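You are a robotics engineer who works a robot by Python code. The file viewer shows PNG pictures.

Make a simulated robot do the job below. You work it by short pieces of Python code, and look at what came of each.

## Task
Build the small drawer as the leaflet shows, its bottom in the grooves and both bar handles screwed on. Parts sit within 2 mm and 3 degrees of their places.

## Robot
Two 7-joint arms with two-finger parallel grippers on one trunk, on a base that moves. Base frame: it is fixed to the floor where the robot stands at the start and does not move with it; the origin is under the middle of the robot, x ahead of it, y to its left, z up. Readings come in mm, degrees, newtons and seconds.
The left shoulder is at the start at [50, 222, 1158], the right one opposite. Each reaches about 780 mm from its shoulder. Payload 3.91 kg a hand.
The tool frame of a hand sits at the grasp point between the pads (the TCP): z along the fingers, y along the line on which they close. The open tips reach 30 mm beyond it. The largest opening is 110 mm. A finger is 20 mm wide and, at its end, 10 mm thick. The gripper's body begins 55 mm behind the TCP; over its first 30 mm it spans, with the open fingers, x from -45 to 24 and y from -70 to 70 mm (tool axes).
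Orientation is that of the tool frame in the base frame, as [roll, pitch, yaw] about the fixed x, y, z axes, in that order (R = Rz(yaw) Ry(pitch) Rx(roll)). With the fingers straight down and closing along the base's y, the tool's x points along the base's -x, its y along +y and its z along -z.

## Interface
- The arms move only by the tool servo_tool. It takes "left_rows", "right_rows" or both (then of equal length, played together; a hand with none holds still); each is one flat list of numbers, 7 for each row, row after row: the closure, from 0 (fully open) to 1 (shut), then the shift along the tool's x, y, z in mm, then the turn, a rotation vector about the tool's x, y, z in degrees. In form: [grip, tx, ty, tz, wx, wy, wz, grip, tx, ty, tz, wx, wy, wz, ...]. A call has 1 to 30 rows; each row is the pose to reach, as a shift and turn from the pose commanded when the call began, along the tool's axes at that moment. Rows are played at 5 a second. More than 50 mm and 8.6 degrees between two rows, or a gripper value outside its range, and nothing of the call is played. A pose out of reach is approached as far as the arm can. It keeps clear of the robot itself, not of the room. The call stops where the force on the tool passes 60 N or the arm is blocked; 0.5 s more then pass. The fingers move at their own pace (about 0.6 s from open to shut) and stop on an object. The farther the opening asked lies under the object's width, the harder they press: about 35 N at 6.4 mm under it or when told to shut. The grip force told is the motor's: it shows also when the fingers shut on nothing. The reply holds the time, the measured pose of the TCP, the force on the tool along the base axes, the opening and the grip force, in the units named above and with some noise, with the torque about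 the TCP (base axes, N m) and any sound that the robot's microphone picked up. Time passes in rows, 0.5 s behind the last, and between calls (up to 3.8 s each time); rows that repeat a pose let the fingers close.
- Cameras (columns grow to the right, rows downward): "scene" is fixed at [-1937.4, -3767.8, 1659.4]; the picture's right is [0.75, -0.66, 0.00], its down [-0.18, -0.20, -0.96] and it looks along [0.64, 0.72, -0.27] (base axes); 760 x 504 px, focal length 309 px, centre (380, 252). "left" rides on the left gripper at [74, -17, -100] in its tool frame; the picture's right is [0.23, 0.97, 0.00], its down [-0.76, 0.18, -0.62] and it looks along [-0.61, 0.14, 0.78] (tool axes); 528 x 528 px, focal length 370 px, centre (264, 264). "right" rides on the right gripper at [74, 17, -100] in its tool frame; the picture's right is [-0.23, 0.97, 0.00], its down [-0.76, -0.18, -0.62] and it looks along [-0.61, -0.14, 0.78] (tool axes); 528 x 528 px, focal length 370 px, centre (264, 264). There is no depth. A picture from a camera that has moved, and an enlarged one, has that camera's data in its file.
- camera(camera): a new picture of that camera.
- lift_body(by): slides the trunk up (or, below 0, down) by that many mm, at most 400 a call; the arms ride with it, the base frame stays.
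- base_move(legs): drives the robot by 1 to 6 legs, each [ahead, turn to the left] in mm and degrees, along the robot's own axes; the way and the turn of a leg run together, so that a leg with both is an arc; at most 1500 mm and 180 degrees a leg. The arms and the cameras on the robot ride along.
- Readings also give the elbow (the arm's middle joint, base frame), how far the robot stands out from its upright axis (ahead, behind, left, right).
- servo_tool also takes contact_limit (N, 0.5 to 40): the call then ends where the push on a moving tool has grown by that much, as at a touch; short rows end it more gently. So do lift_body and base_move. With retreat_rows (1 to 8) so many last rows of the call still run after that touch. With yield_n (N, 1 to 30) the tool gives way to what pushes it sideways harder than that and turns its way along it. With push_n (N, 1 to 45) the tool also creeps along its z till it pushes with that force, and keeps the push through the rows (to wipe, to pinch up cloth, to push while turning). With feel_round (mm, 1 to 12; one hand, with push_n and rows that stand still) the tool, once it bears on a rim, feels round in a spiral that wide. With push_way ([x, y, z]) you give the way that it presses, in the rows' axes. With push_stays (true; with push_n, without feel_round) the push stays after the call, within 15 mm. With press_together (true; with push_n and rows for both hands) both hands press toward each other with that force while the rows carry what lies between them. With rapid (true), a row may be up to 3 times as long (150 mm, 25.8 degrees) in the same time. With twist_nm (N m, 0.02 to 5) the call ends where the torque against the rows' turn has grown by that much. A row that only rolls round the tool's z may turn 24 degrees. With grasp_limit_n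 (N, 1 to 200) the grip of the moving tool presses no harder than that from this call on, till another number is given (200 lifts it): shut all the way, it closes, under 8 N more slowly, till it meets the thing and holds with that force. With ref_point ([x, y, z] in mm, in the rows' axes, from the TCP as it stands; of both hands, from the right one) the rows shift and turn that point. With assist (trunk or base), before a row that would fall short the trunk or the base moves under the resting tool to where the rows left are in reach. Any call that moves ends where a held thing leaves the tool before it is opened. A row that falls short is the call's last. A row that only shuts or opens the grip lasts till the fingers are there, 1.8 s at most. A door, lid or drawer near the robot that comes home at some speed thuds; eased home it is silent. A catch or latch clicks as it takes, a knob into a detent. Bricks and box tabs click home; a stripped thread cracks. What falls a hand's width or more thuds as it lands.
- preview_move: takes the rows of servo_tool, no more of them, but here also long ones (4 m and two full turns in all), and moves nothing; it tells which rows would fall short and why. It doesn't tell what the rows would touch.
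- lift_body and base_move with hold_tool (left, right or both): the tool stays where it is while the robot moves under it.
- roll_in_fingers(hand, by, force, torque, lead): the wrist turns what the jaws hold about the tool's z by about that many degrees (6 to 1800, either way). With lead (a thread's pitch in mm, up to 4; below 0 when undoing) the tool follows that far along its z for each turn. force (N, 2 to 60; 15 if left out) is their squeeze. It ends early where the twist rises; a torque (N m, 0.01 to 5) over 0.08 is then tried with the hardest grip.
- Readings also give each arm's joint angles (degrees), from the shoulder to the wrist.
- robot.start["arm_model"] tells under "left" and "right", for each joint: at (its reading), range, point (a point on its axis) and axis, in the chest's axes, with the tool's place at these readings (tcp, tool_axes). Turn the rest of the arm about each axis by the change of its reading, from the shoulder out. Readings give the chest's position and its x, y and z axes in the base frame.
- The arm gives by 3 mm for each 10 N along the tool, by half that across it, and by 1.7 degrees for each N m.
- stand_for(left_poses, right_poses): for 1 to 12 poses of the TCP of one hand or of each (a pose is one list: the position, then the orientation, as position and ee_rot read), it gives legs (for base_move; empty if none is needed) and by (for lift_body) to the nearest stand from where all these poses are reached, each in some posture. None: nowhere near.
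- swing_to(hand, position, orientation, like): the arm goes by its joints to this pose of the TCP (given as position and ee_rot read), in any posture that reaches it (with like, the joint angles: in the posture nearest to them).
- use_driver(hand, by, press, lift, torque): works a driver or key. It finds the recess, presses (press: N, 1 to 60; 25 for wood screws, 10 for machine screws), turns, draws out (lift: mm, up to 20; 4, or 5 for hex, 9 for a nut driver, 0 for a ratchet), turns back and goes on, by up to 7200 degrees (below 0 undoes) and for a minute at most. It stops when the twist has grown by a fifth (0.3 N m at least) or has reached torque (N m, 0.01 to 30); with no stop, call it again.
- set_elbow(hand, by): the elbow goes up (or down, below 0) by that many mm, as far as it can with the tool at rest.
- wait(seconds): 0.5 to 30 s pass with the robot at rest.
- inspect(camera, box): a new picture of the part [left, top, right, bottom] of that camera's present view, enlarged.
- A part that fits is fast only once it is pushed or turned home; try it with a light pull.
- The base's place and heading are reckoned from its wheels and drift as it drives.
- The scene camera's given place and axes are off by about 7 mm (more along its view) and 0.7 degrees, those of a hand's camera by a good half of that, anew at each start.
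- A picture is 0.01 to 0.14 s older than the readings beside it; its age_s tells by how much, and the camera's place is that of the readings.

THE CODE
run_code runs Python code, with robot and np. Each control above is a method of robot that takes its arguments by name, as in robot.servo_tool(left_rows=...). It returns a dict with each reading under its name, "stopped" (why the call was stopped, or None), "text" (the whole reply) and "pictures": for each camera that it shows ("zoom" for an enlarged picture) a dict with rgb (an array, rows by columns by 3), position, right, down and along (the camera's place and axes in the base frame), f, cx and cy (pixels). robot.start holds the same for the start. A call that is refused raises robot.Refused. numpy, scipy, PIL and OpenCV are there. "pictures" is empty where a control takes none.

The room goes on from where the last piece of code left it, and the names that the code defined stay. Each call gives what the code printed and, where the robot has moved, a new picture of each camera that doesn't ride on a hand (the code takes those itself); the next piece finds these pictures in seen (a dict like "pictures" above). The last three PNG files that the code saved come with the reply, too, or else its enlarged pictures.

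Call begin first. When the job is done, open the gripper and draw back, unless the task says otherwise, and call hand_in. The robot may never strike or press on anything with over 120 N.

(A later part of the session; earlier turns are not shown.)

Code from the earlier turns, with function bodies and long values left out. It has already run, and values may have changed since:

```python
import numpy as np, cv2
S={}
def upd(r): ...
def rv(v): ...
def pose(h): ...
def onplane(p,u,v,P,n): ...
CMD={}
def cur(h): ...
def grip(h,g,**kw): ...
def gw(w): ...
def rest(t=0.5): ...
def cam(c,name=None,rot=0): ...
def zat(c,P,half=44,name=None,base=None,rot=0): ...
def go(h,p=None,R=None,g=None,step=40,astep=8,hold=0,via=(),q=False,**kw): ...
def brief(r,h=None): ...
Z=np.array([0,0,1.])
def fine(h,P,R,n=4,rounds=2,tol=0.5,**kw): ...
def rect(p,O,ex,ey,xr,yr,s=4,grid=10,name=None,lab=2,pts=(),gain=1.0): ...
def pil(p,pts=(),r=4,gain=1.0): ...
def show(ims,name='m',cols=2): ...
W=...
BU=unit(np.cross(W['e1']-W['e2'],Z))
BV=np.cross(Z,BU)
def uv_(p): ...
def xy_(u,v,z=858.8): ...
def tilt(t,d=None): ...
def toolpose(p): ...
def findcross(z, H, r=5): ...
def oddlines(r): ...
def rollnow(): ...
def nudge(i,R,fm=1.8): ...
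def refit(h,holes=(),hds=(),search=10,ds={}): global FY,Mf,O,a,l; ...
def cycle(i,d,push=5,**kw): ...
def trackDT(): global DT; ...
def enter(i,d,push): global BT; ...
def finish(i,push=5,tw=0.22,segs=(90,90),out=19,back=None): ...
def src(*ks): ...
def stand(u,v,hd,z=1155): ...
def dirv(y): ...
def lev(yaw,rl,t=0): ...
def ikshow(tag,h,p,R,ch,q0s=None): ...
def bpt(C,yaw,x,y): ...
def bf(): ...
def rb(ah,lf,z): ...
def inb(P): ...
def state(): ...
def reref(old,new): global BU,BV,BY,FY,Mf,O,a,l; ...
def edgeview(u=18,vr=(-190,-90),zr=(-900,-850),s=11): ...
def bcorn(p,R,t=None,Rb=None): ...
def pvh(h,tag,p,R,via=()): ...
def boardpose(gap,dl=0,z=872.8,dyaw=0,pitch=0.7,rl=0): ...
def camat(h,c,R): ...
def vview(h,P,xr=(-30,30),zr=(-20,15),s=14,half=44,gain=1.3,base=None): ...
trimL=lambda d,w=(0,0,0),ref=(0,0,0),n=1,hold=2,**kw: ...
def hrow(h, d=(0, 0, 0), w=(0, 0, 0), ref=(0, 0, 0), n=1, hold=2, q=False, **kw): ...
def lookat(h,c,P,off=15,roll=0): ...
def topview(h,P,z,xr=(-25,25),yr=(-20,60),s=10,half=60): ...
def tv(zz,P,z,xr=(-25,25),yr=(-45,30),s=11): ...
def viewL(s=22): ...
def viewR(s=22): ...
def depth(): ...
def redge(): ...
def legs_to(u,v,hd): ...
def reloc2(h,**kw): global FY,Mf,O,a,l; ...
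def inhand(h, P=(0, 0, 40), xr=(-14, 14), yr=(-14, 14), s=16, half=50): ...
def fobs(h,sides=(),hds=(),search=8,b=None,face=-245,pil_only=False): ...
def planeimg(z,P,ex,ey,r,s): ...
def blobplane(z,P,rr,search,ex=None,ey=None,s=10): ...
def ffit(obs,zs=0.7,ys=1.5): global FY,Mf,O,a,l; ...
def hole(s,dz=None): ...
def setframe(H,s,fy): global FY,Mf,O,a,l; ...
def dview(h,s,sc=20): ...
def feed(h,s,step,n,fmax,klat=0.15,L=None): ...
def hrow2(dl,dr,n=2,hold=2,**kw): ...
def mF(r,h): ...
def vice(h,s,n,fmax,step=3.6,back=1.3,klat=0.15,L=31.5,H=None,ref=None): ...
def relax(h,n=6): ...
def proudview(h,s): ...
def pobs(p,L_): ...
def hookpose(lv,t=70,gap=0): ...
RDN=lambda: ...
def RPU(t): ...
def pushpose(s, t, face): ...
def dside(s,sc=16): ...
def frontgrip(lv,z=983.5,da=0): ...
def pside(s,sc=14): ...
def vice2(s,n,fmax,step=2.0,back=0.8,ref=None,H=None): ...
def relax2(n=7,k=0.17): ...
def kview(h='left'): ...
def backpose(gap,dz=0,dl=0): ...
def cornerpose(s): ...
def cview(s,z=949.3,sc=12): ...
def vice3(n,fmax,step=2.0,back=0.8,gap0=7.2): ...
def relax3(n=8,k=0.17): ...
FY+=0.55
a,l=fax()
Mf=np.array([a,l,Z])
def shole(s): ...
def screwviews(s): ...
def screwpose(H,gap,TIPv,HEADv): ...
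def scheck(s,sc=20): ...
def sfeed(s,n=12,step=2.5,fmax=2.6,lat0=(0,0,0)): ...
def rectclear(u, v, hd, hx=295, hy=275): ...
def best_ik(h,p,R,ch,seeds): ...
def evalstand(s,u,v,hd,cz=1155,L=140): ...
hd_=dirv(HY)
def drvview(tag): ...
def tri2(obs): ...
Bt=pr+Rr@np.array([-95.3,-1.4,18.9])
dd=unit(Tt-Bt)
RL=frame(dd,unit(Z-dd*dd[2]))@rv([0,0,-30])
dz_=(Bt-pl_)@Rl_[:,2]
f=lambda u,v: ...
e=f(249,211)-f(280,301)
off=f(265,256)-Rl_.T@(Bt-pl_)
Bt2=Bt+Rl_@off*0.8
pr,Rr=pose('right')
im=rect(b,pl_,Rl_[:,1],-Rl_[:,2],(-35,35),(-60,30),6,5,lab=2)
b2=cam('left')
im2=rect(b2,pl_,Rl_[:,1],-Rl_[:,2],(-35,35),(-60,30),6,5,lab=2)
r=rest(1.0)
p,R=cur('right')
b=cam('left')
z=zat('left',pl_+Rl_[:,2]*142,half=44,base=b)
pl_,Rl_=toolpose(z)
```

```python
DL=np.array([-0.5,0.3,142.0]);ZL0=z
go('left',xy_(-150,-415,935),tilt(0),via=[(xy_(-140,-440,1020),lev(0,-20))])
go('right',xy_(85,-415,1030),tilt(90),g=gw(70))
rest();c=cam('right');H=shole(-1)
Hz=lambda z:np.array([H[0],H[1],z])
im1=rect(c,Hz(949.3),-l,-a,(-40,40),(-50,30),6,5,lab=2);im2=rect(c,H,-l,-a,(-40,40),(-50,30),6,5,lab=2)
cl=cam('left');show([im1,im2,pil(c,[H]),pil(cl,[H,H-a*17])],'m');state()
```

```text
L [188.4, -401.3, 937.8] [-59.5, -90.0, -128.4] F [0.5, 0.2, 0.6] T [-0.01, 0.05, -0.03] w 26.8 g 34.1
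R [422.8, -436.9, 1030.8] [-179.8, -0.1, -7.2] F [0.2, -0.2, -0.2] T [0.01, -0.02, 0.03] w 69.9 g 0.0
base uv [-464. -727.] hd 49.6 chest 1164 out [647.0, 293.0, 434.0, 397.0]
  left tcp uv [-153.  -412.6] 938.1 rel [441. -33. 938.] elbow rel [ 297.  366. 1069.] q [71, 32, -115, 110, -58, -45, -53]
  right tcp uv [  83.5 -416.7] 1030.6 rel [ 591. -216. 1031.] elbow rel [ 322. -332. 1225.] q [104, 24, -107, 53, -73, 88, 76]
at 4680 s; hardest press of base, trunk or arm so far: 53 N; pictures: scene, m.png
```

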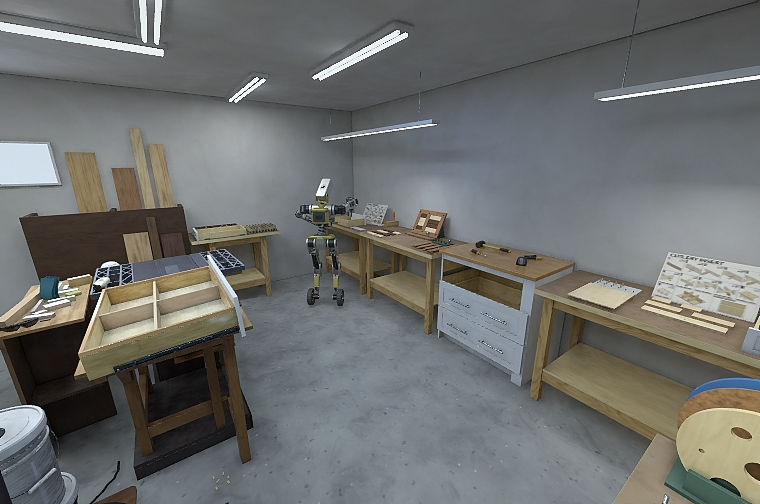

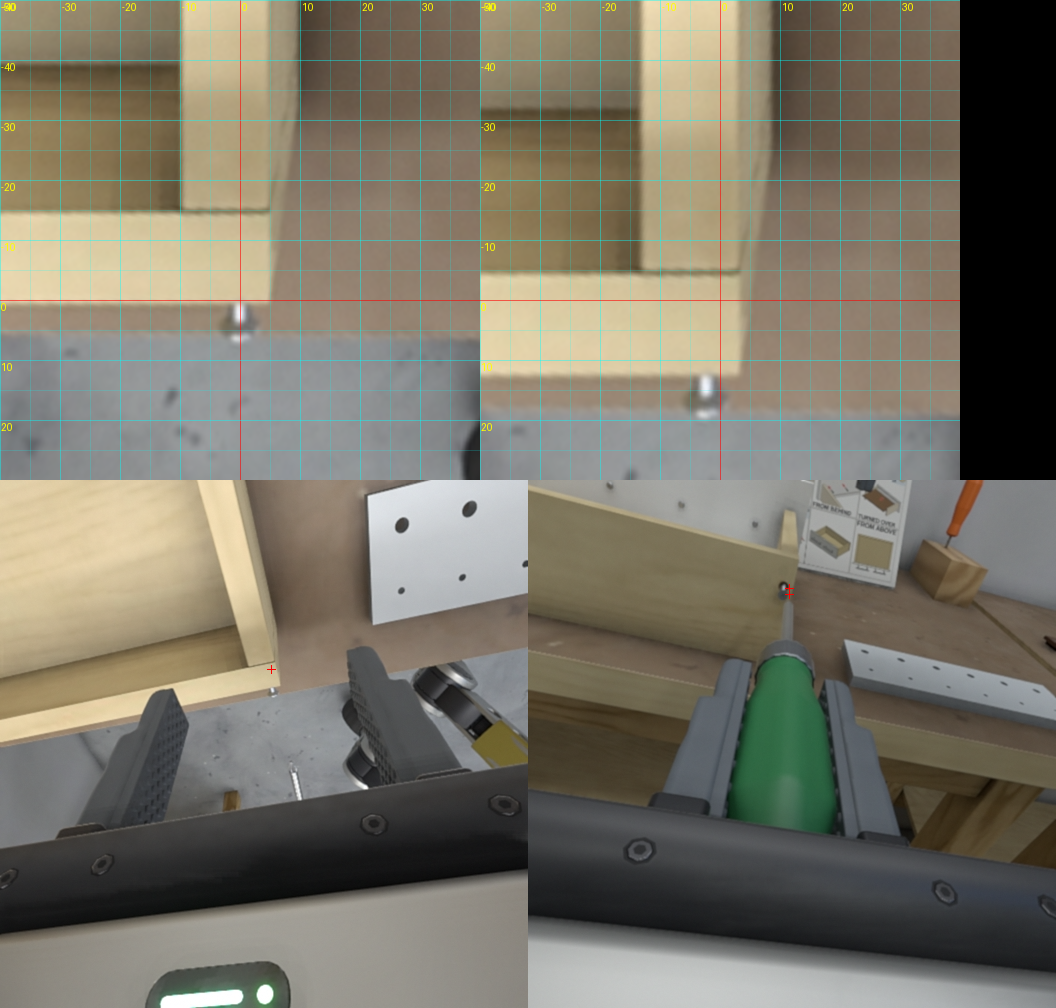

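```python
setframe(hole(-1)+l*2.6-a*0.4,-1,FY)
def sidegrip(s,t=65,da=35,z=943):
    P=shole(s)+a*da;P[2]=z;R=tilt(t)
    go('right',P-R[:,2]*60,R,g=gw(40));fine('right',P-R[:,2]*45,R)
    r=go('right',P,R,contact_limit=4,step=10)
    grip('right',1.0,grasp_limit_n=8);r=rest(1.0);brief(r,'right');return r
r=sidegrip(-1);state()
show([cam('left'),cam('right')],'m')
```

```text
R [404.6, -431.0, 997.0] [-180.0, -25.3, -7.1] F [-0.2, -0.5, 0.8] T [-0.04, 0.01, -0.05] w 39.7 g 0.2
fine right last err [-0.62  0.39 -0.26] 0.28 deg
R [430.7, -434.5, 941.5] [179.9, -25.1, -7.7] F [0.4, 0.3, 0.1] T [-0.01, 0.03, 0.01] w 39.7 g 0.1
R [432.6, -434.2, 942.8] [-180.0, -25.1, -7.6] F [2.4, 2.6, 0.0] T [0.02, 0.08, 0.08] w 14.6 g 6.8
R [432.5, -434.2, 942.6] [-180.0, -25.1, -7.6] F [2.0, 2.8, -0.5] T [0.01, 0.08, 0.07] w 14.7 g 7.1
base uv [-464. -727.] hd 49.6 chest 1164 out [639.0, 293.0, 434.0, 399.0]
  left tcp uv [-152.3 -412.8] 938.4 rel [442. -34. 938.] elbow rel [ 297.  366. 1069.] q [70, 32, -115, 110, -58, -45, -53]
  right tcp uv [  92.8 -412.2] 942.6 rel [ 601. -220.  943.] elbow rel [ 330. -326. 1206.] q [100, 24, -119, 70, -98, 72, 99]
at 4698 s; hardest press of base, trunk or arm so far: 53 N; pictures: scene, m.png
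```

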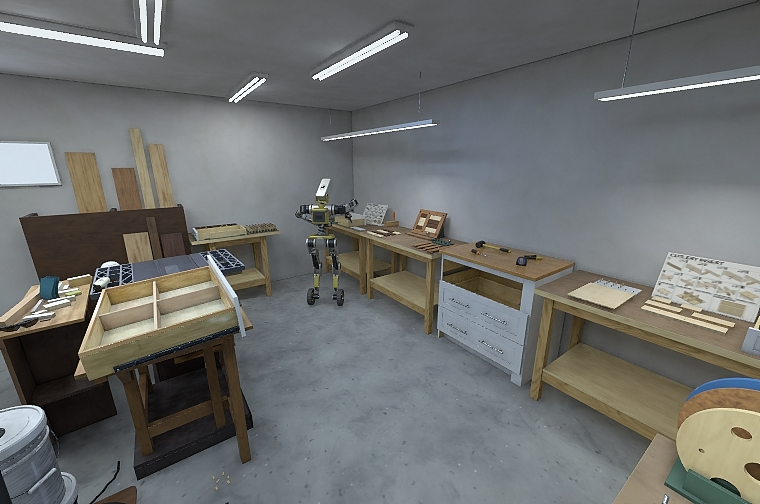

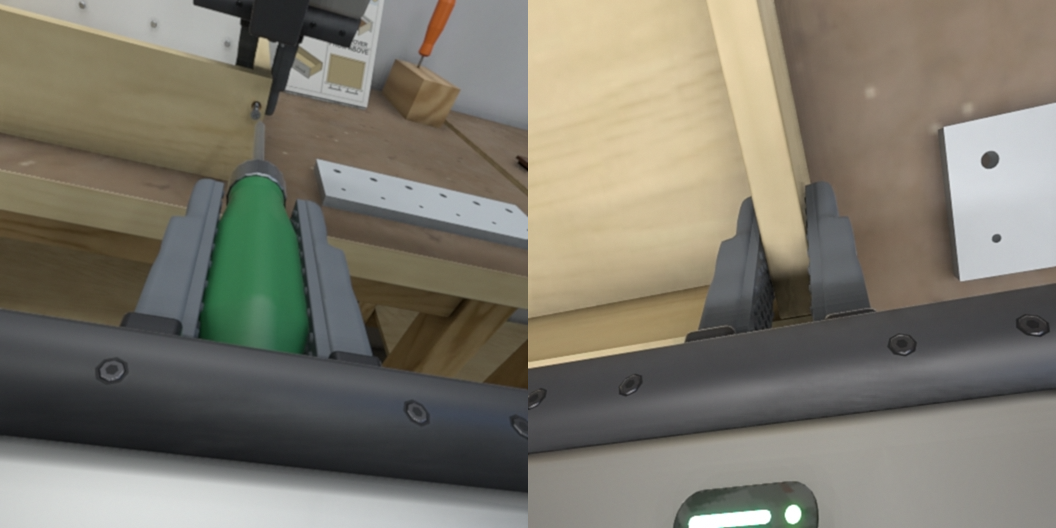

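```python
hrow('right',l*0.6+a*0.3,q=True)
grip('right',1.0,grasp_limit_n=18);grip('right',1.0,grasp_limit_n=200);brief(rest(1.0),'right')
def tipto(P,rl,**kw):
    R=tilt(0)@rv([0,0,rl]);return go('left',P-R@DL,R,**kw)
def tipnowL():
    p,R=pose('left');return p+R@DL
def look(P,half=30):
    rest();return zat('left',P,half=half)
HD=shole(-1)-a*17
tipto(HD-a*20,0);z1=look(HD,44)
tipto(HD-a*20,-90);z2=look(HD,44)
show([pil(z,[HD,shole(-1),toolpose(z)[0]+toolpose(z)[1]@DL]) for z in (z1,z2)],'m');state()
```

```text
R [432.5, -434.2, 942.7] [-180.0, -25.1, -7.6] F [0.4, 0.7, 0.4] T [0.03, 0.01, 0.02] w 14.6 g 17.0
R [432.5, -434.2, 942.8] [-180.0, -25.1, -7.6] F [0.0, 0.2, -0.2] T [-0.02, -0.01, -0.04] w 14.8 g 35.0
R [432.5, -434.2, 942.7] [-180.0, -25.1, -7.5] F [-1.2, -0.4, 0.6] T [-0.02, -0.31, 0.04] w 14.8 g 34.9
L [219.0, -407.0, 927.5] [-55.1, -89.9, -132.3] F [-0.4, 0.3, 0.3] T [-0.02, 0.01, 0.0] w 26.7 g 33.8
L [218.8, -406.8, 926.3] [90.2, -0.1, 82.5] F [-0.1, -0.4, -0.2] T [-0.05, -0.01, -0.01] w 26.7 g 33.6
base uv [-464. -727.] hd 49.6 chest 1165 out [639.0, 293.0, 411.0, 399.0]
  left tcp uv [-122.6 -413.8] 926.3 rel [460. -57. 926.] elbow rel [258. 356. 993.] q [50, 30, -91, 103, -59, -30, 23]
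  right tcp uv [  92.8 -412.2] 942.7 rel [ 601. -220.  943.] elbow rel [ 330. -325. 1205.] q [100, 23, -119, 70, -98, 72, 99]
at 4706 s; hardest press of base, trunk or arm so far: 53 N; pictures: scene, m.png
```

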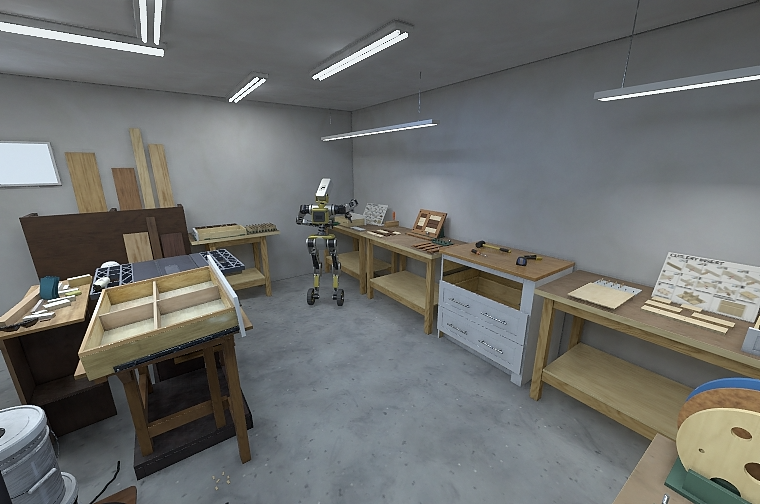

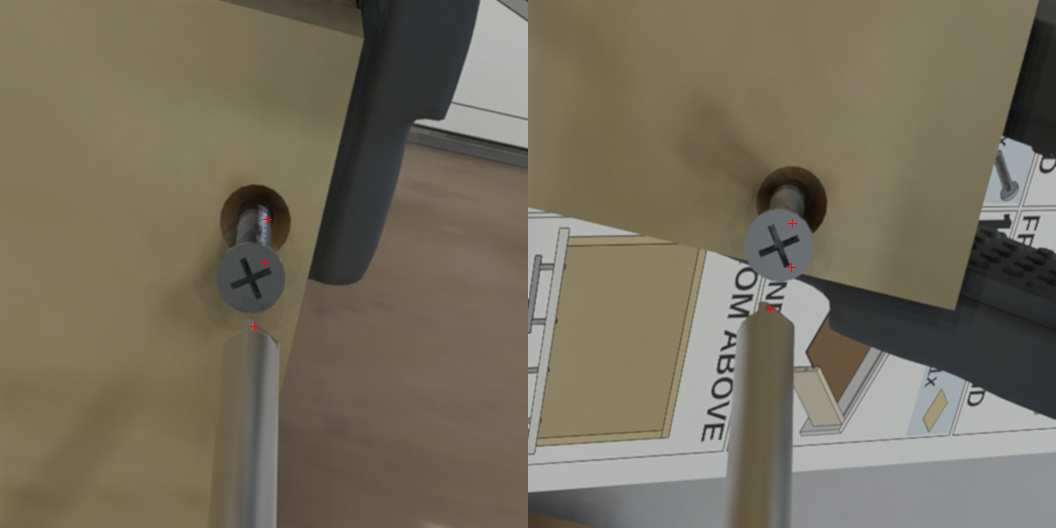

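```python
Hh=tri2([(z1,251,278),(z2,251,245)]);Ho=tri2([(z1,255,218),(z2,264,202)])
print('head',Mf@(Hh-shole(-1)),'hole',Mf@(Ho-shole(-1)))
for z,hh,ho in ((z1,(251,278),(255,218)),(z2,(251,245),(264,202))):
    print(Mf@(onplane(z,*hh,shole(-1)-a*17,a)-shole(-1)),Mf@(onplane(z,*ho,shole(-1),a)-shole(-1)),findcross(z,onplane(z,*hh,shole(-1)-a*17,a)),Mf@(toolpose(z)[0]+toolpose(z)[1]@DL-shole(-1)))
```

```text
head [-16.08   1.47  -2.08] hole [ 2.18  1.52 -0.65]
[-17.     1.22  -2.03] [-0.    1.44 -0.2 ] (0.8707978129386902, 0.041666666666666075, 0.041666666666666075, 55) [-36.58   0.71  -1.08]
[-17.     2.03  -1.94] [ 0.    2.3  -0.64] (0.8710918426513672, 0.125, -0.041666666666666075, 55) [-36.04   0.95  -2.35]
at 4706 s; hardest press of base, trunk or arm so far: 53 N; pictures: none, as the robot has not moved
```

```python
DL=np.array([-0.3,0.0,142.0])
AX=shole(-1)+l*1.7-Z*0.5       # the hole as the left hand sees it
aim=AX-a*23-Z*1.1
R95=tilt(0)@rv([0,0,-95])
fine('left',aim-R95@DL,R95)
z=look(AX-a*17,30);p,R=toolpose(z)
print(Mf@(p+R@DL-AX),(Mf@R[:,2]).round(3))
show([pil(z,[AX,p+R@DL,p+R@(DL+[0,0,6.5])])],'m',1)
```

```text
fine left last err [0.35 0.84 0.8 ] 0.30 deg
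[-22.34  -0.42  -1.24] [ 1. -0.  0.]
at 4719 s; hardest press of base, trunk or arm so far: 53 N; pictures: scene, m.png
```

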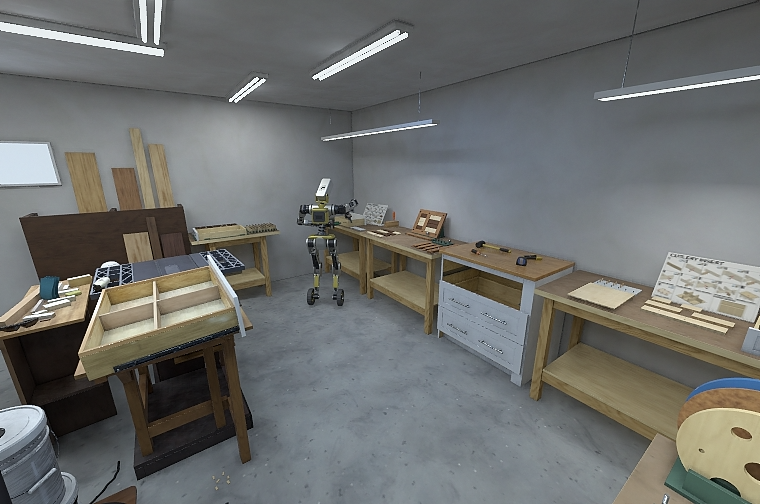

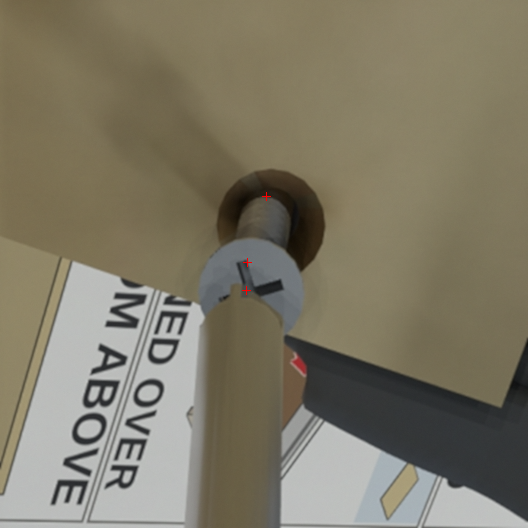

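```python
def headfit(z,guess,proud):
    # grey disc (bluish) on yellow wood: centre in the plane of the head
    s=10;im=np.asarray(rect(z,guess,-l,-Z,(-10,10),(-10,10),s,0)).astype(np.float32)
    return im
def relhead(z,uv,dep):
    p,R=toolpose(z);return Mf@(onplane(z,uv[0],uv[1],AX+a*dep,a)-(p+R@DL))
ims=[]
for rl in (-95,-5):
    if rl!=-95: tipto(aim,rl,q=True)
    for k in range(3):
        z=look(AX-a*17,30);p,R=toolpose(z);print(rl,'tip',(Mf@(p+R@DL-AX)).round(1),'R',(Mf@(pose('right')[0]-AX)).round(1),mF(S,'right').round(1))
        ims.append(rect(z,AX-a*17,-l,-Z,(-12,12),(-12,12),14,2,lab=2,pts=[p+R@DL-a*((p+R@DL-AX)@a+17)]))
show(ims,'m',3)
```

```text
-95 tip [-22.3  -0.3  -1.2] R [36.6 -1.4 15.5] [ 0.6 -0.4  0.5]
-95 tip [-22.3  -0.3  -1.2] R [36.6 -1.4 15.5] [0.4 0.5 0.6]
-95 tip [-22.3  -0.3  -1.2] R [36.6 -1.4 15.5] [ 0.5 -0.5  0.2]
-5 tip [-21.6   1.5   0. ] R [36.6 -1.4 15.5] [ 0.5 -0.1  0.4]
-5 tip [-21.7   1.6  -0.1] R [36.6 -1.4 15.5] [ 0.2 -0.2  0.2]
-5 tip [-21.7   1.6  -0.1] R [36.6 -1.4 15.5] [ 0.4 -0.1  0.4]
at 4725 s; hardest press of base, trunk or arm so far: 53 N; pictures: scene, m.png
```

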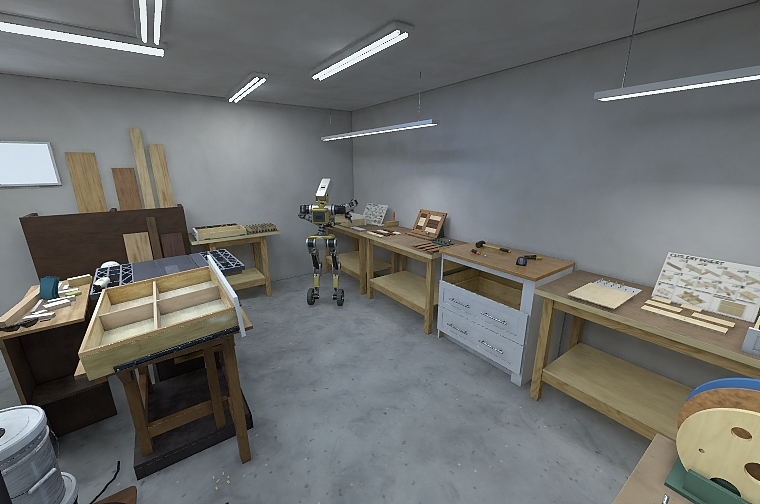

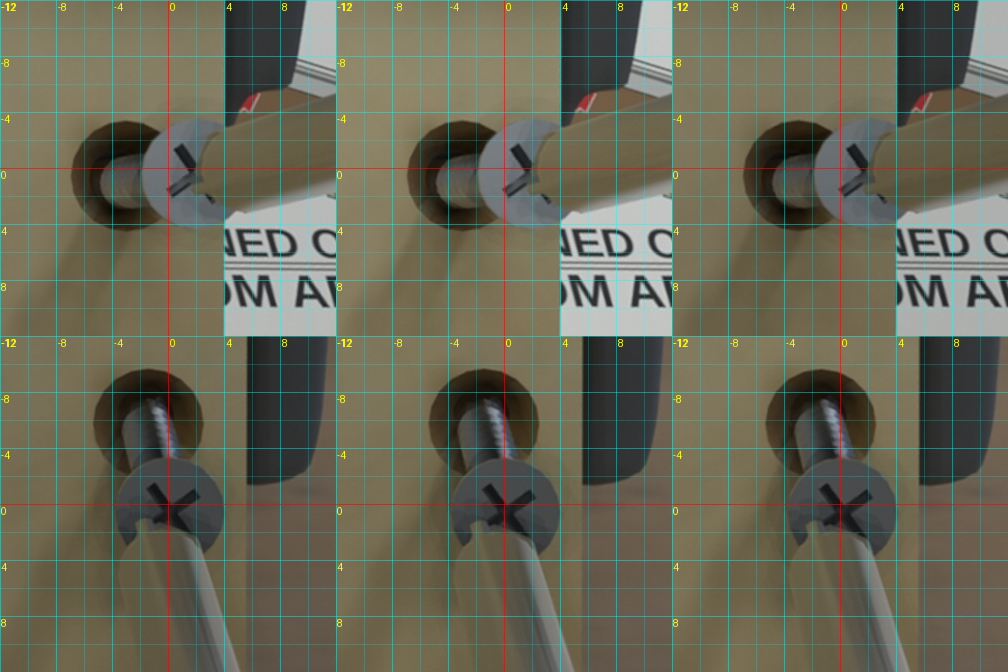

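```python
hrow('left',-l*1.7+Z*0.1-a*1.0,q=True)
z=look(AX-a*17,30);p,R=toolpose(z);im0=rect(z,AX-a*17,-l,-Z,(-12,12),(-12,12),20,2,lab=2,pts=[p+R@DL-a*((p+R@DL-AX)@a+17)])
print('tip',(Mf@(p+R@DL-AX)).round(1));state()
im0.save('/tmp/rr.png')
```

```text
tip [-23.6  -0.8  -1.4]
base uv [-464. -727.] hd 49.6 chest 1165 out [639.0, 293.0, 397.0, 399.0]
  left tcp uv [-109.1 -412.6] 926.7 rel [470. -67. 927.] elbow rel [ 306.  335. 1055.] q [68, 25, -112, 100, -58, -43, -46]
  right tcp uv [  92.9 -412.2] 942.7 rel [ 601. -220.  943.] elbow rel [ 330. -325. 1205.] q [100, 23, -119, 70, -98, 72, 99]
at 4726 s; hardest press of base, trunk or arm so far: 53 N; pictures: scene, rr.png
```

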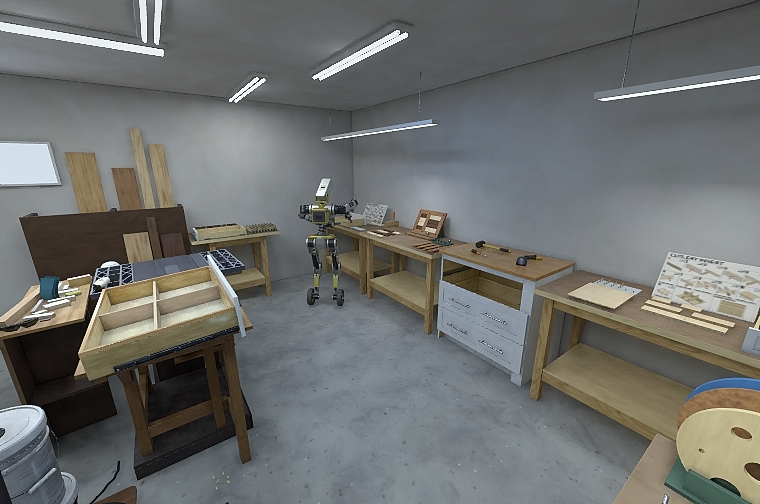

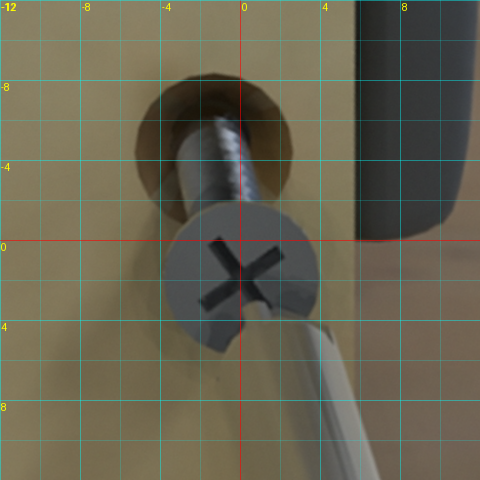

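```python
def ud(by,press=22,torque=1.5,lift=0):
    r=upd(robot.use_driver(hand='left',by=float(by),press=float(press),lift=float(lift),torque=float(torque)));CMD.clear()
    print(oddlines(r),'| t',r['t'] if 't' in r else '')
    p,R=pose('left');print('tip',(Mf@(p+R@DL-AX)).round(1),'dir',(Mf@R[:,2]).round(3),'FL',mF(r,'left').round(1),'TL',(Mf@r['left_torque']).round(2),'| R',(Mf@(pose('right')[0]-AX)).round(1),mF(r,'right').round(1),'q',np.round(r['left_joint angles']).astype(int).tolist(),'el',inb(r['left_elbow']))
    return r
r=ud(360,22,1.2)
z=look(AX-a*15,40);show([z,cam('right')],'m')
```

```text
['turned: 66.0', 'stopped: the work gives way under the push'] | t 4754.2
tip [-9.1 -2.4 -0.1] dir [1.   0.01 0.01] FL [-7.4  0.  -0.4] TL [-0.04 -0.15  0.08] | R [37.5 -1.6 14.6] [ 8.1 -1.5  0.5] q [49, 25, -87, 98, -59, -28, 13] el [264. 331. 980.]
at 4755 s; hardest press of base, trunk or arm so far: 53 N; pictures: scene, m.png
```

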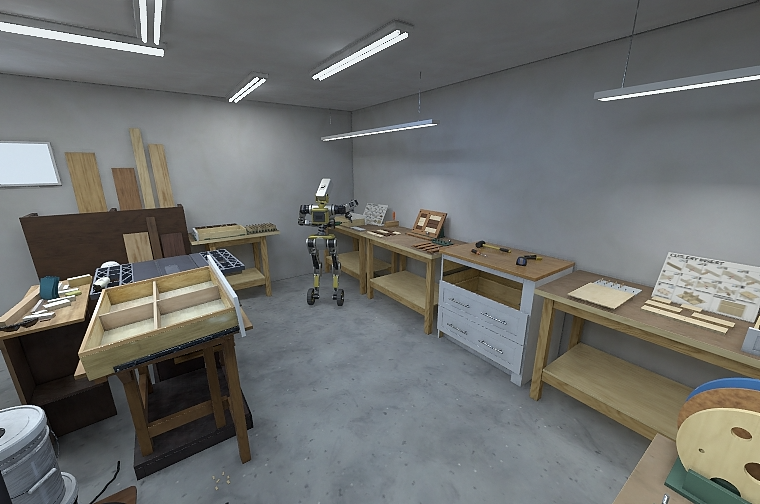

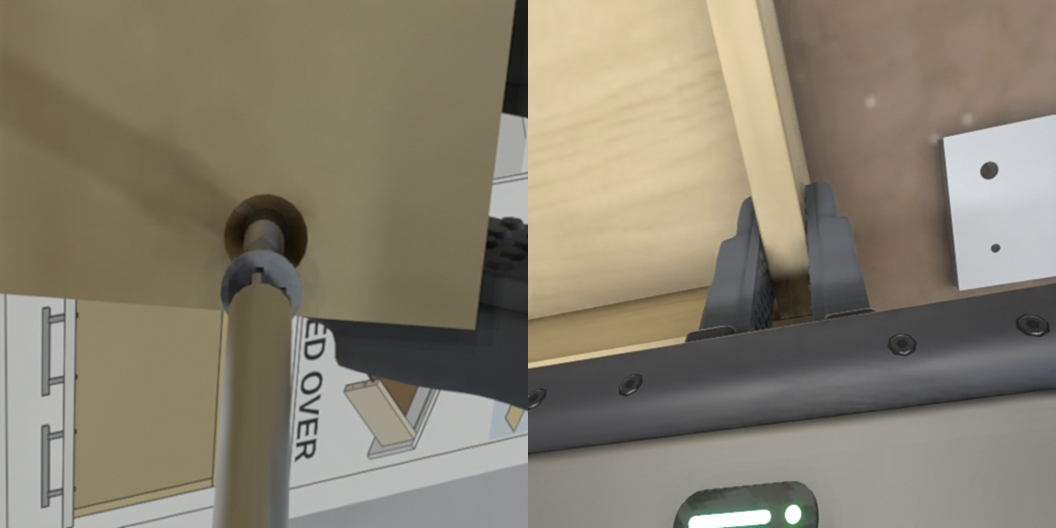

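```python
rest(1.0);brief(S if False else rest(0.5))
c=cam('right')
im=rect(c,xy_(0,0,869.8),-BV,-BU,(470,560),(-140,-30),5,10,lab=2,pts=[W[k] for k in ('dow5','scr5')])
z=look(AX-a*12,30)
im2=rect(z,AX,-l,-Z,(-12,12),(-12,12),20,2,lab=2)
show([im,im2],'m');print(uv_(W['dow5']),uv_(W['scr5']));state()
```

```text
L [246.4, -411.8, 925.5] [89.3, -8.9, 83.2] F [-6.7, 1.5, 0.2] T [-0.05, -0.12, 0.08] w 26.7 g 34.1
R [433.3, -434.4, 941.8] [-179.9, -25.5, -7.2] F [8.7, -1.9, 0.2] T [0.03, 0.11, 0.24] w 14.8 g 34.9
[ 106.68 -510.1 ] [  66.94 -511.27]
base uv [-464. -727.] hd 49.6 chest 1165 out [641.0, 293.0, 388.0, 400.0]
  left tcp uv [ -94.6 -414.9] 925.5 rel [477. -79. 926.] elbow rel [264. 331. 980.] q [49, 25, -87, 98, -59, -28, 13]
  right tcp uv [  93.5 -412.3] 941.8 rel [ 601. -221.  942.] elbow rel [ 327. -328. 1205.] q [100, 24, -120, 70, -98, 72, 99]
at 4757 s; hardest press of base, trunk or arm so far: 53 N; pictures: scene, m.png
```

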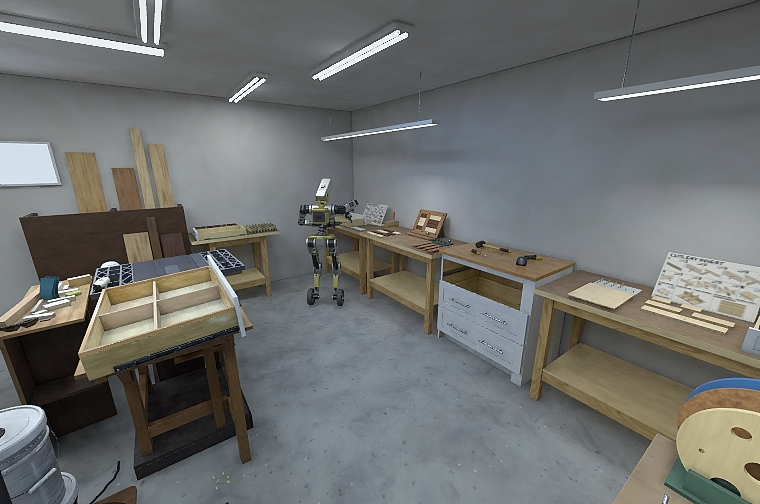

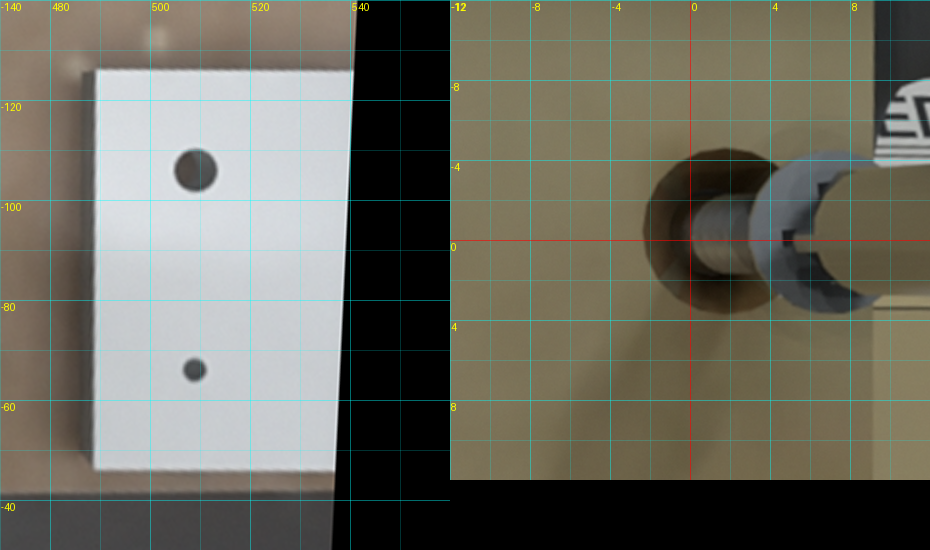

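```python
cN=cam('left')
def handrect(c):
    p,R=toolpose(c);return rect(c,p,R[:,1],-R[:,2],(-25,25),(-170,-30),4,10,lab=2)
show([handrect(cl),handrect(cN),pil(cN)],'m',3)
```

```text
at 4757 s; hardest press of base, trunk or arm so far: 53 N; pictures: m.png
```

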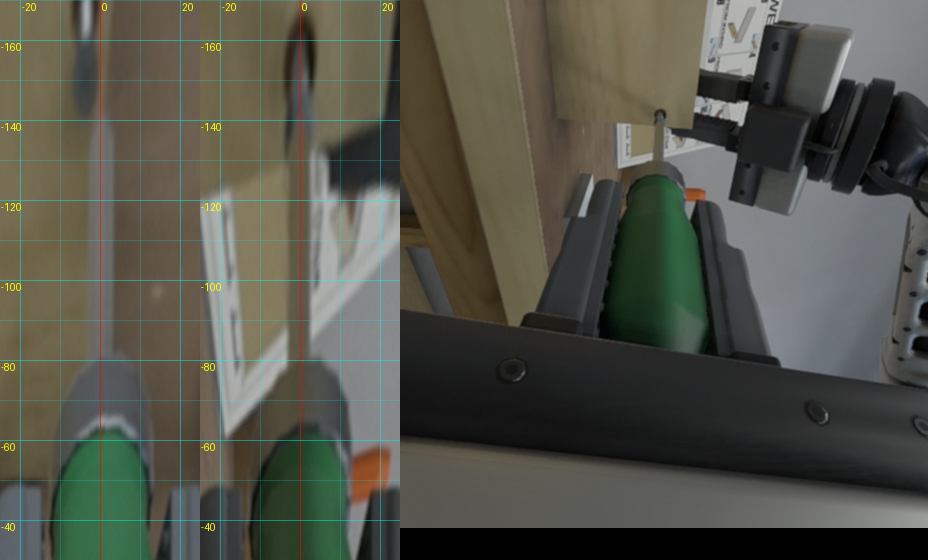

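```python
def rollof(h='left'):
    R=pose(h)[1];x=R[:,0];return np.degrees(np.arctan2(-x@l,x@Z))
def stL(r,tag=''):
    p,R=pose('left');T=np.array(r['left_torque']);zt=R[:,2];F=np.array(r.get('left_mean force',r['left_force']))
    side=np.cross(T,zt)/0.142
    dep=(p+R@DL-pose('right')[0])@a
    print(tag,'roll %4.0f q7 %4.0f'%(rollof(),r['left_joint angles'][6]),'push %.1f'%(-F@zt),'tw %.2f'%(-T@zt),'side',(Mf@side)[1:].round(1),'tip',(Mf@(p+R@DL-AX)).round(1),'dep %.1f'%dep,'R',mF(r,'right').round(0),'elz %.0f'%r['left_elbow'][2],'w %.1f'%r['left_gripper_width'],oddlines(r) or '')
    return -F@zt,-T@zt,side,dep
def rowsL(deg=0,adv=0.0,lat=(0,0,0),lead=0.0,st=8,hold=3,n=None,**kw):
    n=n or max(2,int(np.ceil(abs(deg)/st)));rows=[];lt=pose('left')[1].T@np.array(lat,float)
    for k in list(range(1,n+1))+[n]*hold:
        s=min(1,k/2);rows+=[1.0,float(lt[0]*s),float(lt[1]*s),float(adv*s+deg/360*lead*k/n),0,0,float(deg*k/n)]
    r=upd(robot.servo_tool(left_rows=rows,ref_point=[float(x) for x in DL],**kw));CMD.pop('left',None);return r
def seatL(push,n=8,gain=0.35,tag='seat'):
    r=rest(0.5);f,tw,side,dep=stL(r,tag)
    for k in range(n):
        if abs(f-push)<1.0 and np.linalg.norm(side)<0.7: break
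        lat=side*0.5;lat*=min(1,1.0/max(np.linalg.norm(lat),1e-6))
        r=rowsL(0,float(np.clip((push-f)*gain,-2.5,2.0)),lat);f,tw,side,dep=stL(r,tag)
        if oddlines(r): break
    return r
r=seatL(20)
z=look(AX-a*12,30);show([z,cam('right')],'m')
```

```text
seat roll  -81 q7   13 push 6.3 tw -0.02 side [0.4 0.7] tip [-9.  -2.3 -0.1] dep -46.2 R [ 9. -1.  0.] elz 980 w 26.7 
seat roll  -81 q7   13 push 10.5 tw 0.00 side [0.1 0.9] tip [-8.9 -2.3 -0.3] dep -46.1 R [10. -1. -0.] elz 984 w 26.7 
seat roll  -81 q7   13 push 15.4 tw -0.01 side [0.6 1.1] tip [-9.  -2.3  0.6] dep -46.5 R [11. -0.  0.] elz 982 w 26.7 
seat roll  -81 q7   13 push 17.6 tw -0.04 side [0.3 0.9] tip [-7.6 -3.5 -0. ] dep -49.5 R [13. -1.  0.] elz 984 w 26.7 
seat roll  -81 q7   13 push 17.6 tw 0.01 side [-0.1  0.4] tip [-7.3 -3.4  0. ] dep -49.3 R [13. -1.  0.] elz 984 w 26.7 
seat roll  -81 q7   12 push 19.1 tw -0.03 side [0.1 0.4] tip [-5.8 -3.4 -0.1] dep -47.1 R [15. -1.  0.] elz 985 w 26.7
at 4763 s; hardest press of base, trunk or arm so far: 53 N; pictures: scene, m.png
```

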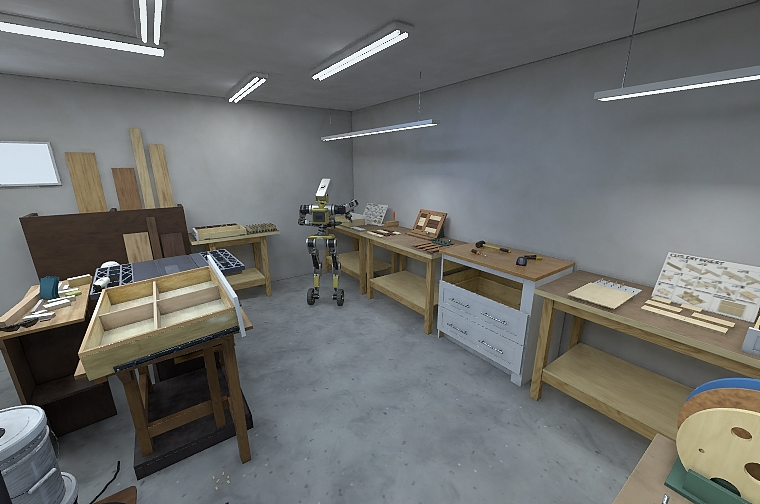

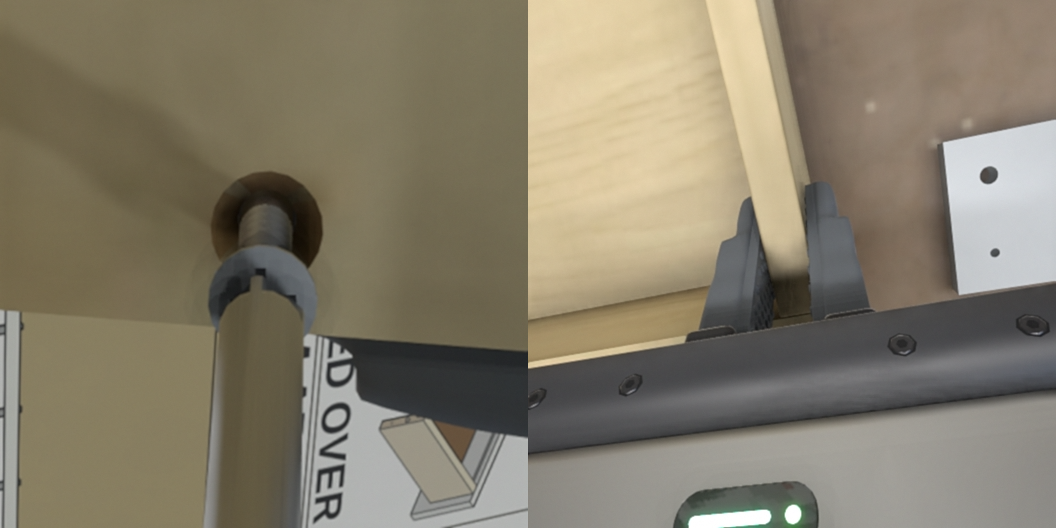

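```python
TURN=[0.0]
def fwdL(segs,push,tw_lim=None,r=None,tag='fwd'):
    f,tw,side,dep=stL(r or rest(0.5),'   .') if r is None else (-np.array(r.get('left_mean force',r['left_force']))@pose('left')[1][:,2],0,np.cross(r['left_torque'],pose('left')[1][:,2])/0.142,0)
    for dg in segs:
        lat=side*0.4;lat*=min(1,0.8/max(np.linalg.norm(lat),1e-6));kw={} if tw_lim is None else {'twist_nm':tw_lim}
        r0=rollof();r=rowsL(dg,float(np.clip((push-f)*0.35,-1.5,1.5)),lat,lead=1.8,**kw);TURN[0]+=(rollof()-r0+90)%360-90
        f,tw,side,dep=stL(r,tag+' %4.0f'%TURN[0])
        if oddlines(r) or np.linalg.norm(side)>5 or f<push*0.5 or f>push+12: return r,False
    return r,True
r,ok=fwdL((48,48,48),21)
z=look(AX-a*12,30);show([z,cam('right')],'m')
```

```text
. roll  -81 q7   13 push 18.0 tw 0.01 side [-0.1  0.4] tip [-5.6 -3.4 -0.1] dep -46.8 R [15. -0.  0.] elz 985 w 26.7 
fwd   48 roll  -33 q7  -23 push 19.6 tw 0.12 side [-0.5  1. ] tip [-5.5 -2.2  0.1] dep -46.9 R [16. -0.  0.] elz 1026 w 26.7 
fwd   96 roll   15 q7  -64 push 17.6 tw 0.01 side [0.  0.9] tip [-5.1 -3.3  1.2] dep -47.0 R [16. -0.  0.] elz 1064 w 26.7 
fwd  144 roll   63 q7 -105 push 19.8 tw 0.09 side [0.6 0.6] tip [-4.4 -3.4  0.2] dep -46.4 R [16. -1.  0.] elz 1101 w 26.7
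at 4770 s; hardest press of base, trunk or arm so far: 53 N; pictures: scene, m.png
```

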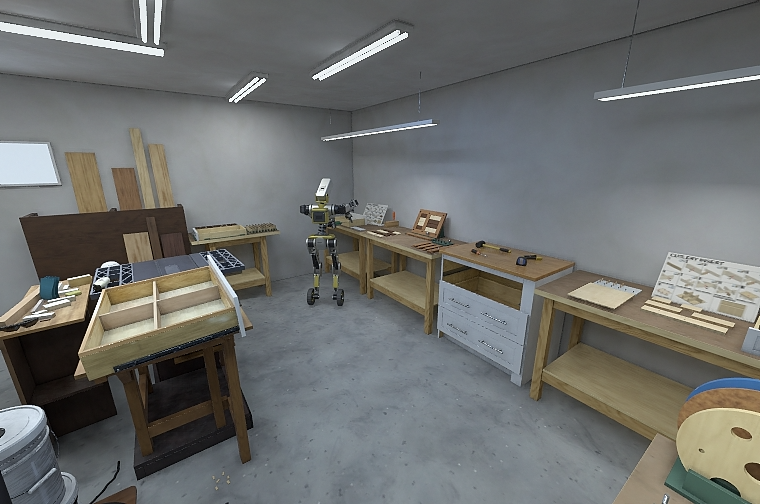

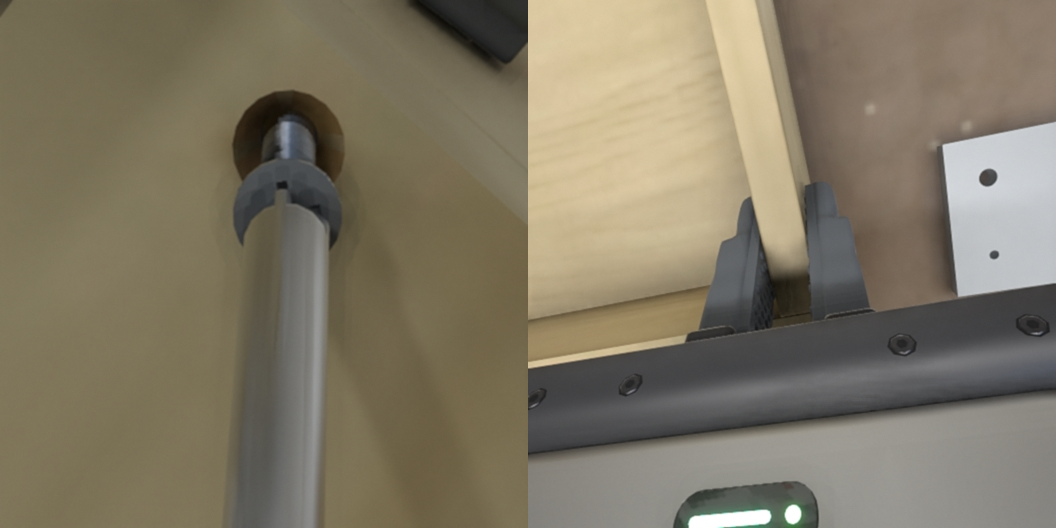

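```python
def tiplook(half=24):
    rest();p,R=pose('left');return zat('left',p+R@DL,half=half)
z0=tiplook()
r=rowsL(-32);stL(r,'back');z1=tiplook()
r=rowsL(-32);stL(r,'back');z2=tiplook()
show([z0,z1,z2],'m',3)
```

```text
back roll   31 q7  -78 push 21.4 tw 0.01 side [0.1 0.7] tip [-4.4 -3.5  0.9] dep -46.6 R [18. -0. -0.] elz 1076 w 26.7 
back roll   -1 q7  -51 push 19.2 tw -0.03 side [-0.4  0.3] tip [-3.4 -4.  -0.9] dep -45.6 R [17. -1.  0.] elz 1052 w 26.7
at 4775 s; hardest press of base, trunk or arm so far: 53 N; pictures: scene, m.png
```

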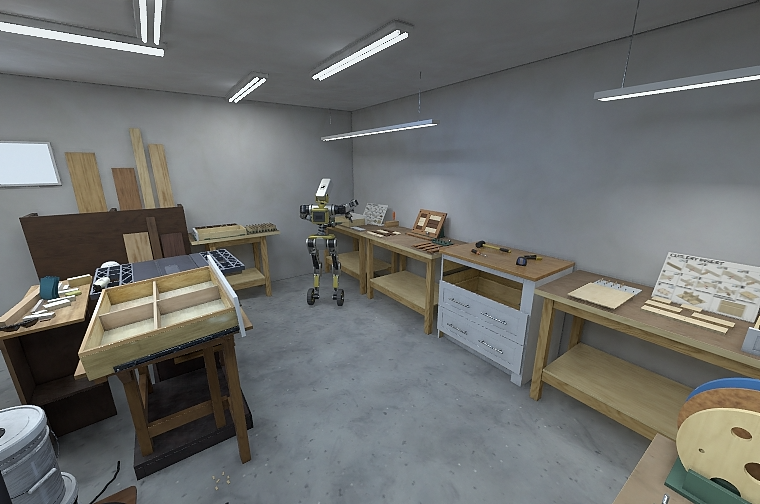

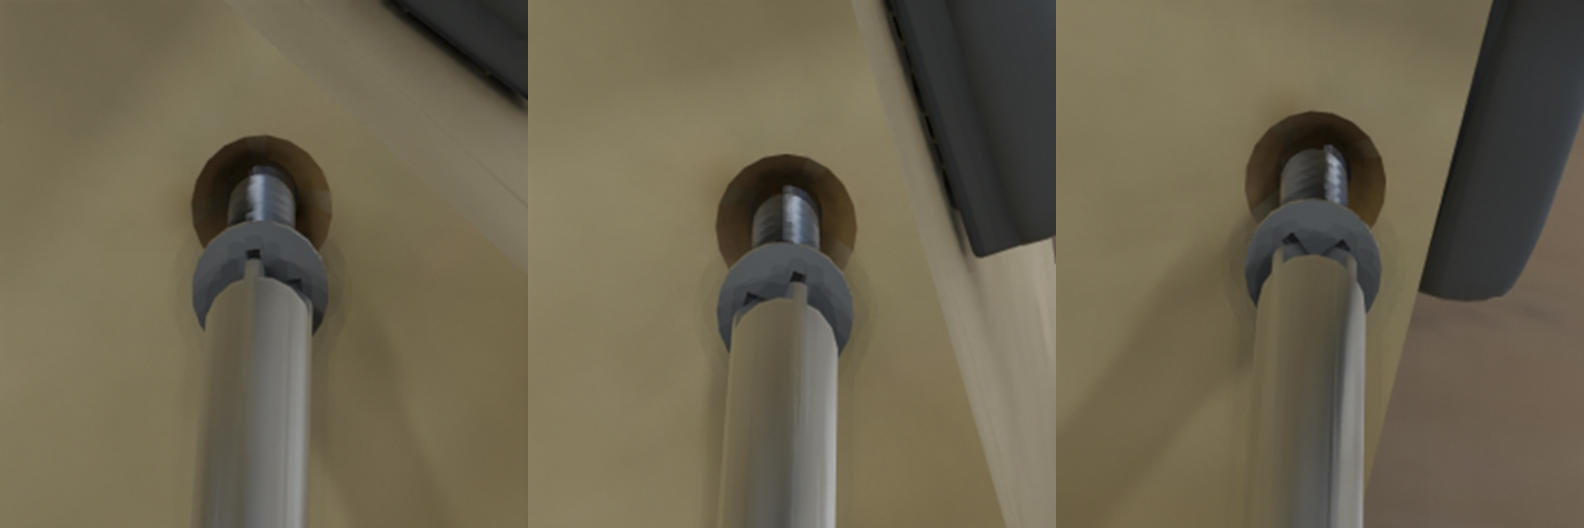

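```python
def backL(to=-140,push=16):
    r=rest(0.5)
    while rollof_u()-to>4:
        f=-np.array(r.get('left_mean force',r['left_force']))@pose('left')[1][:,2];side=np.cross(r['left_torque'],pose('left')[1][:,2])/0.142
        lat=side*0.4;lat*=min(1,0.8/max(np.linalg.norm(lat),1e-6))
        dg=-min(120,rollof_u()-to);r=rowsL(dg,float(np.clip((push-f)*0.3,-1.2,1.2)),lat,hold=2)
        f=-np.array(r.get('left_mean force',r['left_force']))@pose('left')[1][:,2];side=np.cross(r['left_torque'],pose('left')[1][:,2])/0.142
        if oddlines(r) or np.linalg.norm(side)>5 or f<7 or f>push+14: stL(r,'BACK!');return r,False
    stL(r,'back    ');return r,True
rollof_u=lambda:(rollof()+200)%360-200
def strokes(n,push=21,tw_lim=None,twmax=1.0):
    for k in range(n):
        r,ok=backL(-140,push-2)
        if not ok: return False
        r,ok=fwdL((80,80,80),push,tw_lim,r)
        if not ok: return False
        if -np.array(r['left_torque'])@pose('left')[1][:,2]>twmax: return False
    return True
print(strokes(3))
z=tiplook();show([z,cam('right')],'m');state()
```

```text
back     roll -140 q7   47 push 16.8 tw -0.02 side [-0.6  0.1] tip [-2.9 -5.   1.5] dep -45.1 R [16. -1. -0.] elz 939 w 26.7 
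fwd  223 roll  -60 q7   -2 push 19.9 tw 0.11 side [-0.1  0.1] tip [-2.3 -5.   0.2] dep -44.5 R [16. -1. -0.] elz 1008 w 26.7 
fwd  303 roll   20 q7  -68 push 19.3 tw 0.07 side [0.1 0.3] tip [-1.4 -4.5  1.5] dep -43.9 R [17. -1.  0.] elz 1071 w 26.7 
fwd  384 roll  100 q7 -139 push 21.0 tw 0.11 side [0.2 0.7] tip [-1.  -4.3  0.4] dep -43.6 R [17. -1. -0.] elz 1114 w 26.7 
back     roll -140 q7   32 push 19.5 tw -0.03 side [-0.8 -0.7] tip [-0.6 -5.7  0.9] dep -43.0 R [16. -2.  0.] elz 923 w 26.7 
fwd  464 roll  -60 q7  -10 push 18.3 tw 0.13 side [0.1 0.4] tip [ 0.6 -5.   1.4] dep -41.6 R [16. -2.  0.] elz 978 w 26.7 
fwd  544 roll   20 q7  -73 push 20.2 tw 0.11 side [0.3 0.5] tip [ 0.7 -4.5  1. ] dep -41.5 R [16. -2.  0.] elz 1046 w 26.7 
fwd  623 roll  100 q7 -141 push 19.3 tw 0.10 side [0.4 0.2] tip [ 2.1 -3.1 -0.2] dep -40.4 R [16. -1. -0.] elz 1108 w 26.7 
back     roll -140 q7   25 push 19.0 tw -0.01 side [-0.7 -0.6] tip [ 2.3 -4.   0.6] dep -41.1 R [17. -2.  0.] elz 918 w 26.7 
fwd  703 roll  -60 q7  -13 push 20.7 tw 0.07 side [-0.5 -0.1] tip [ 2.9 -4.2  1.9] dep -40.5 R [17. -2.  0.] elz 975 w 26.7 
fwd  783 roll   20 q7  -74 push 19.8 tw 0.10 side [0.4 0.7] tip [ 3.4 -4.7  0.8] dep -40.0 R [17. -2.  0.] elz 1042 w 26.7 
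fwd  863 roll   99 q7 -140 push 19.5 tw 0.14 side [0.6 0.1] tip [ 3.7 -4.6  0.7] dep -39.6 R [17. -2. -0.] elz 1099 w 26.7 
True
base uv [-464. -727.] hd 49.6 chest 1166 out [641.0, 293.0, 345.0, 402.0]
  left tcp uv [ -81.8 -417.4] 927.2 rel [484. -91. 927.] elbow rel [ 340.  275. 1099.] q [80, 14, -126, 95, -51, -53, -140]
  right tcp uv [  99.7 -413.3] 941.7 rel [ 604. -226.  942.] elbow rel [ 330. -326. 1206.] q [100, 24, -120, 70, -99, 72, 98]
at 4820 s; hardest press of base, trunk or arm so far: 53 N; pictures: scene, m.png
```

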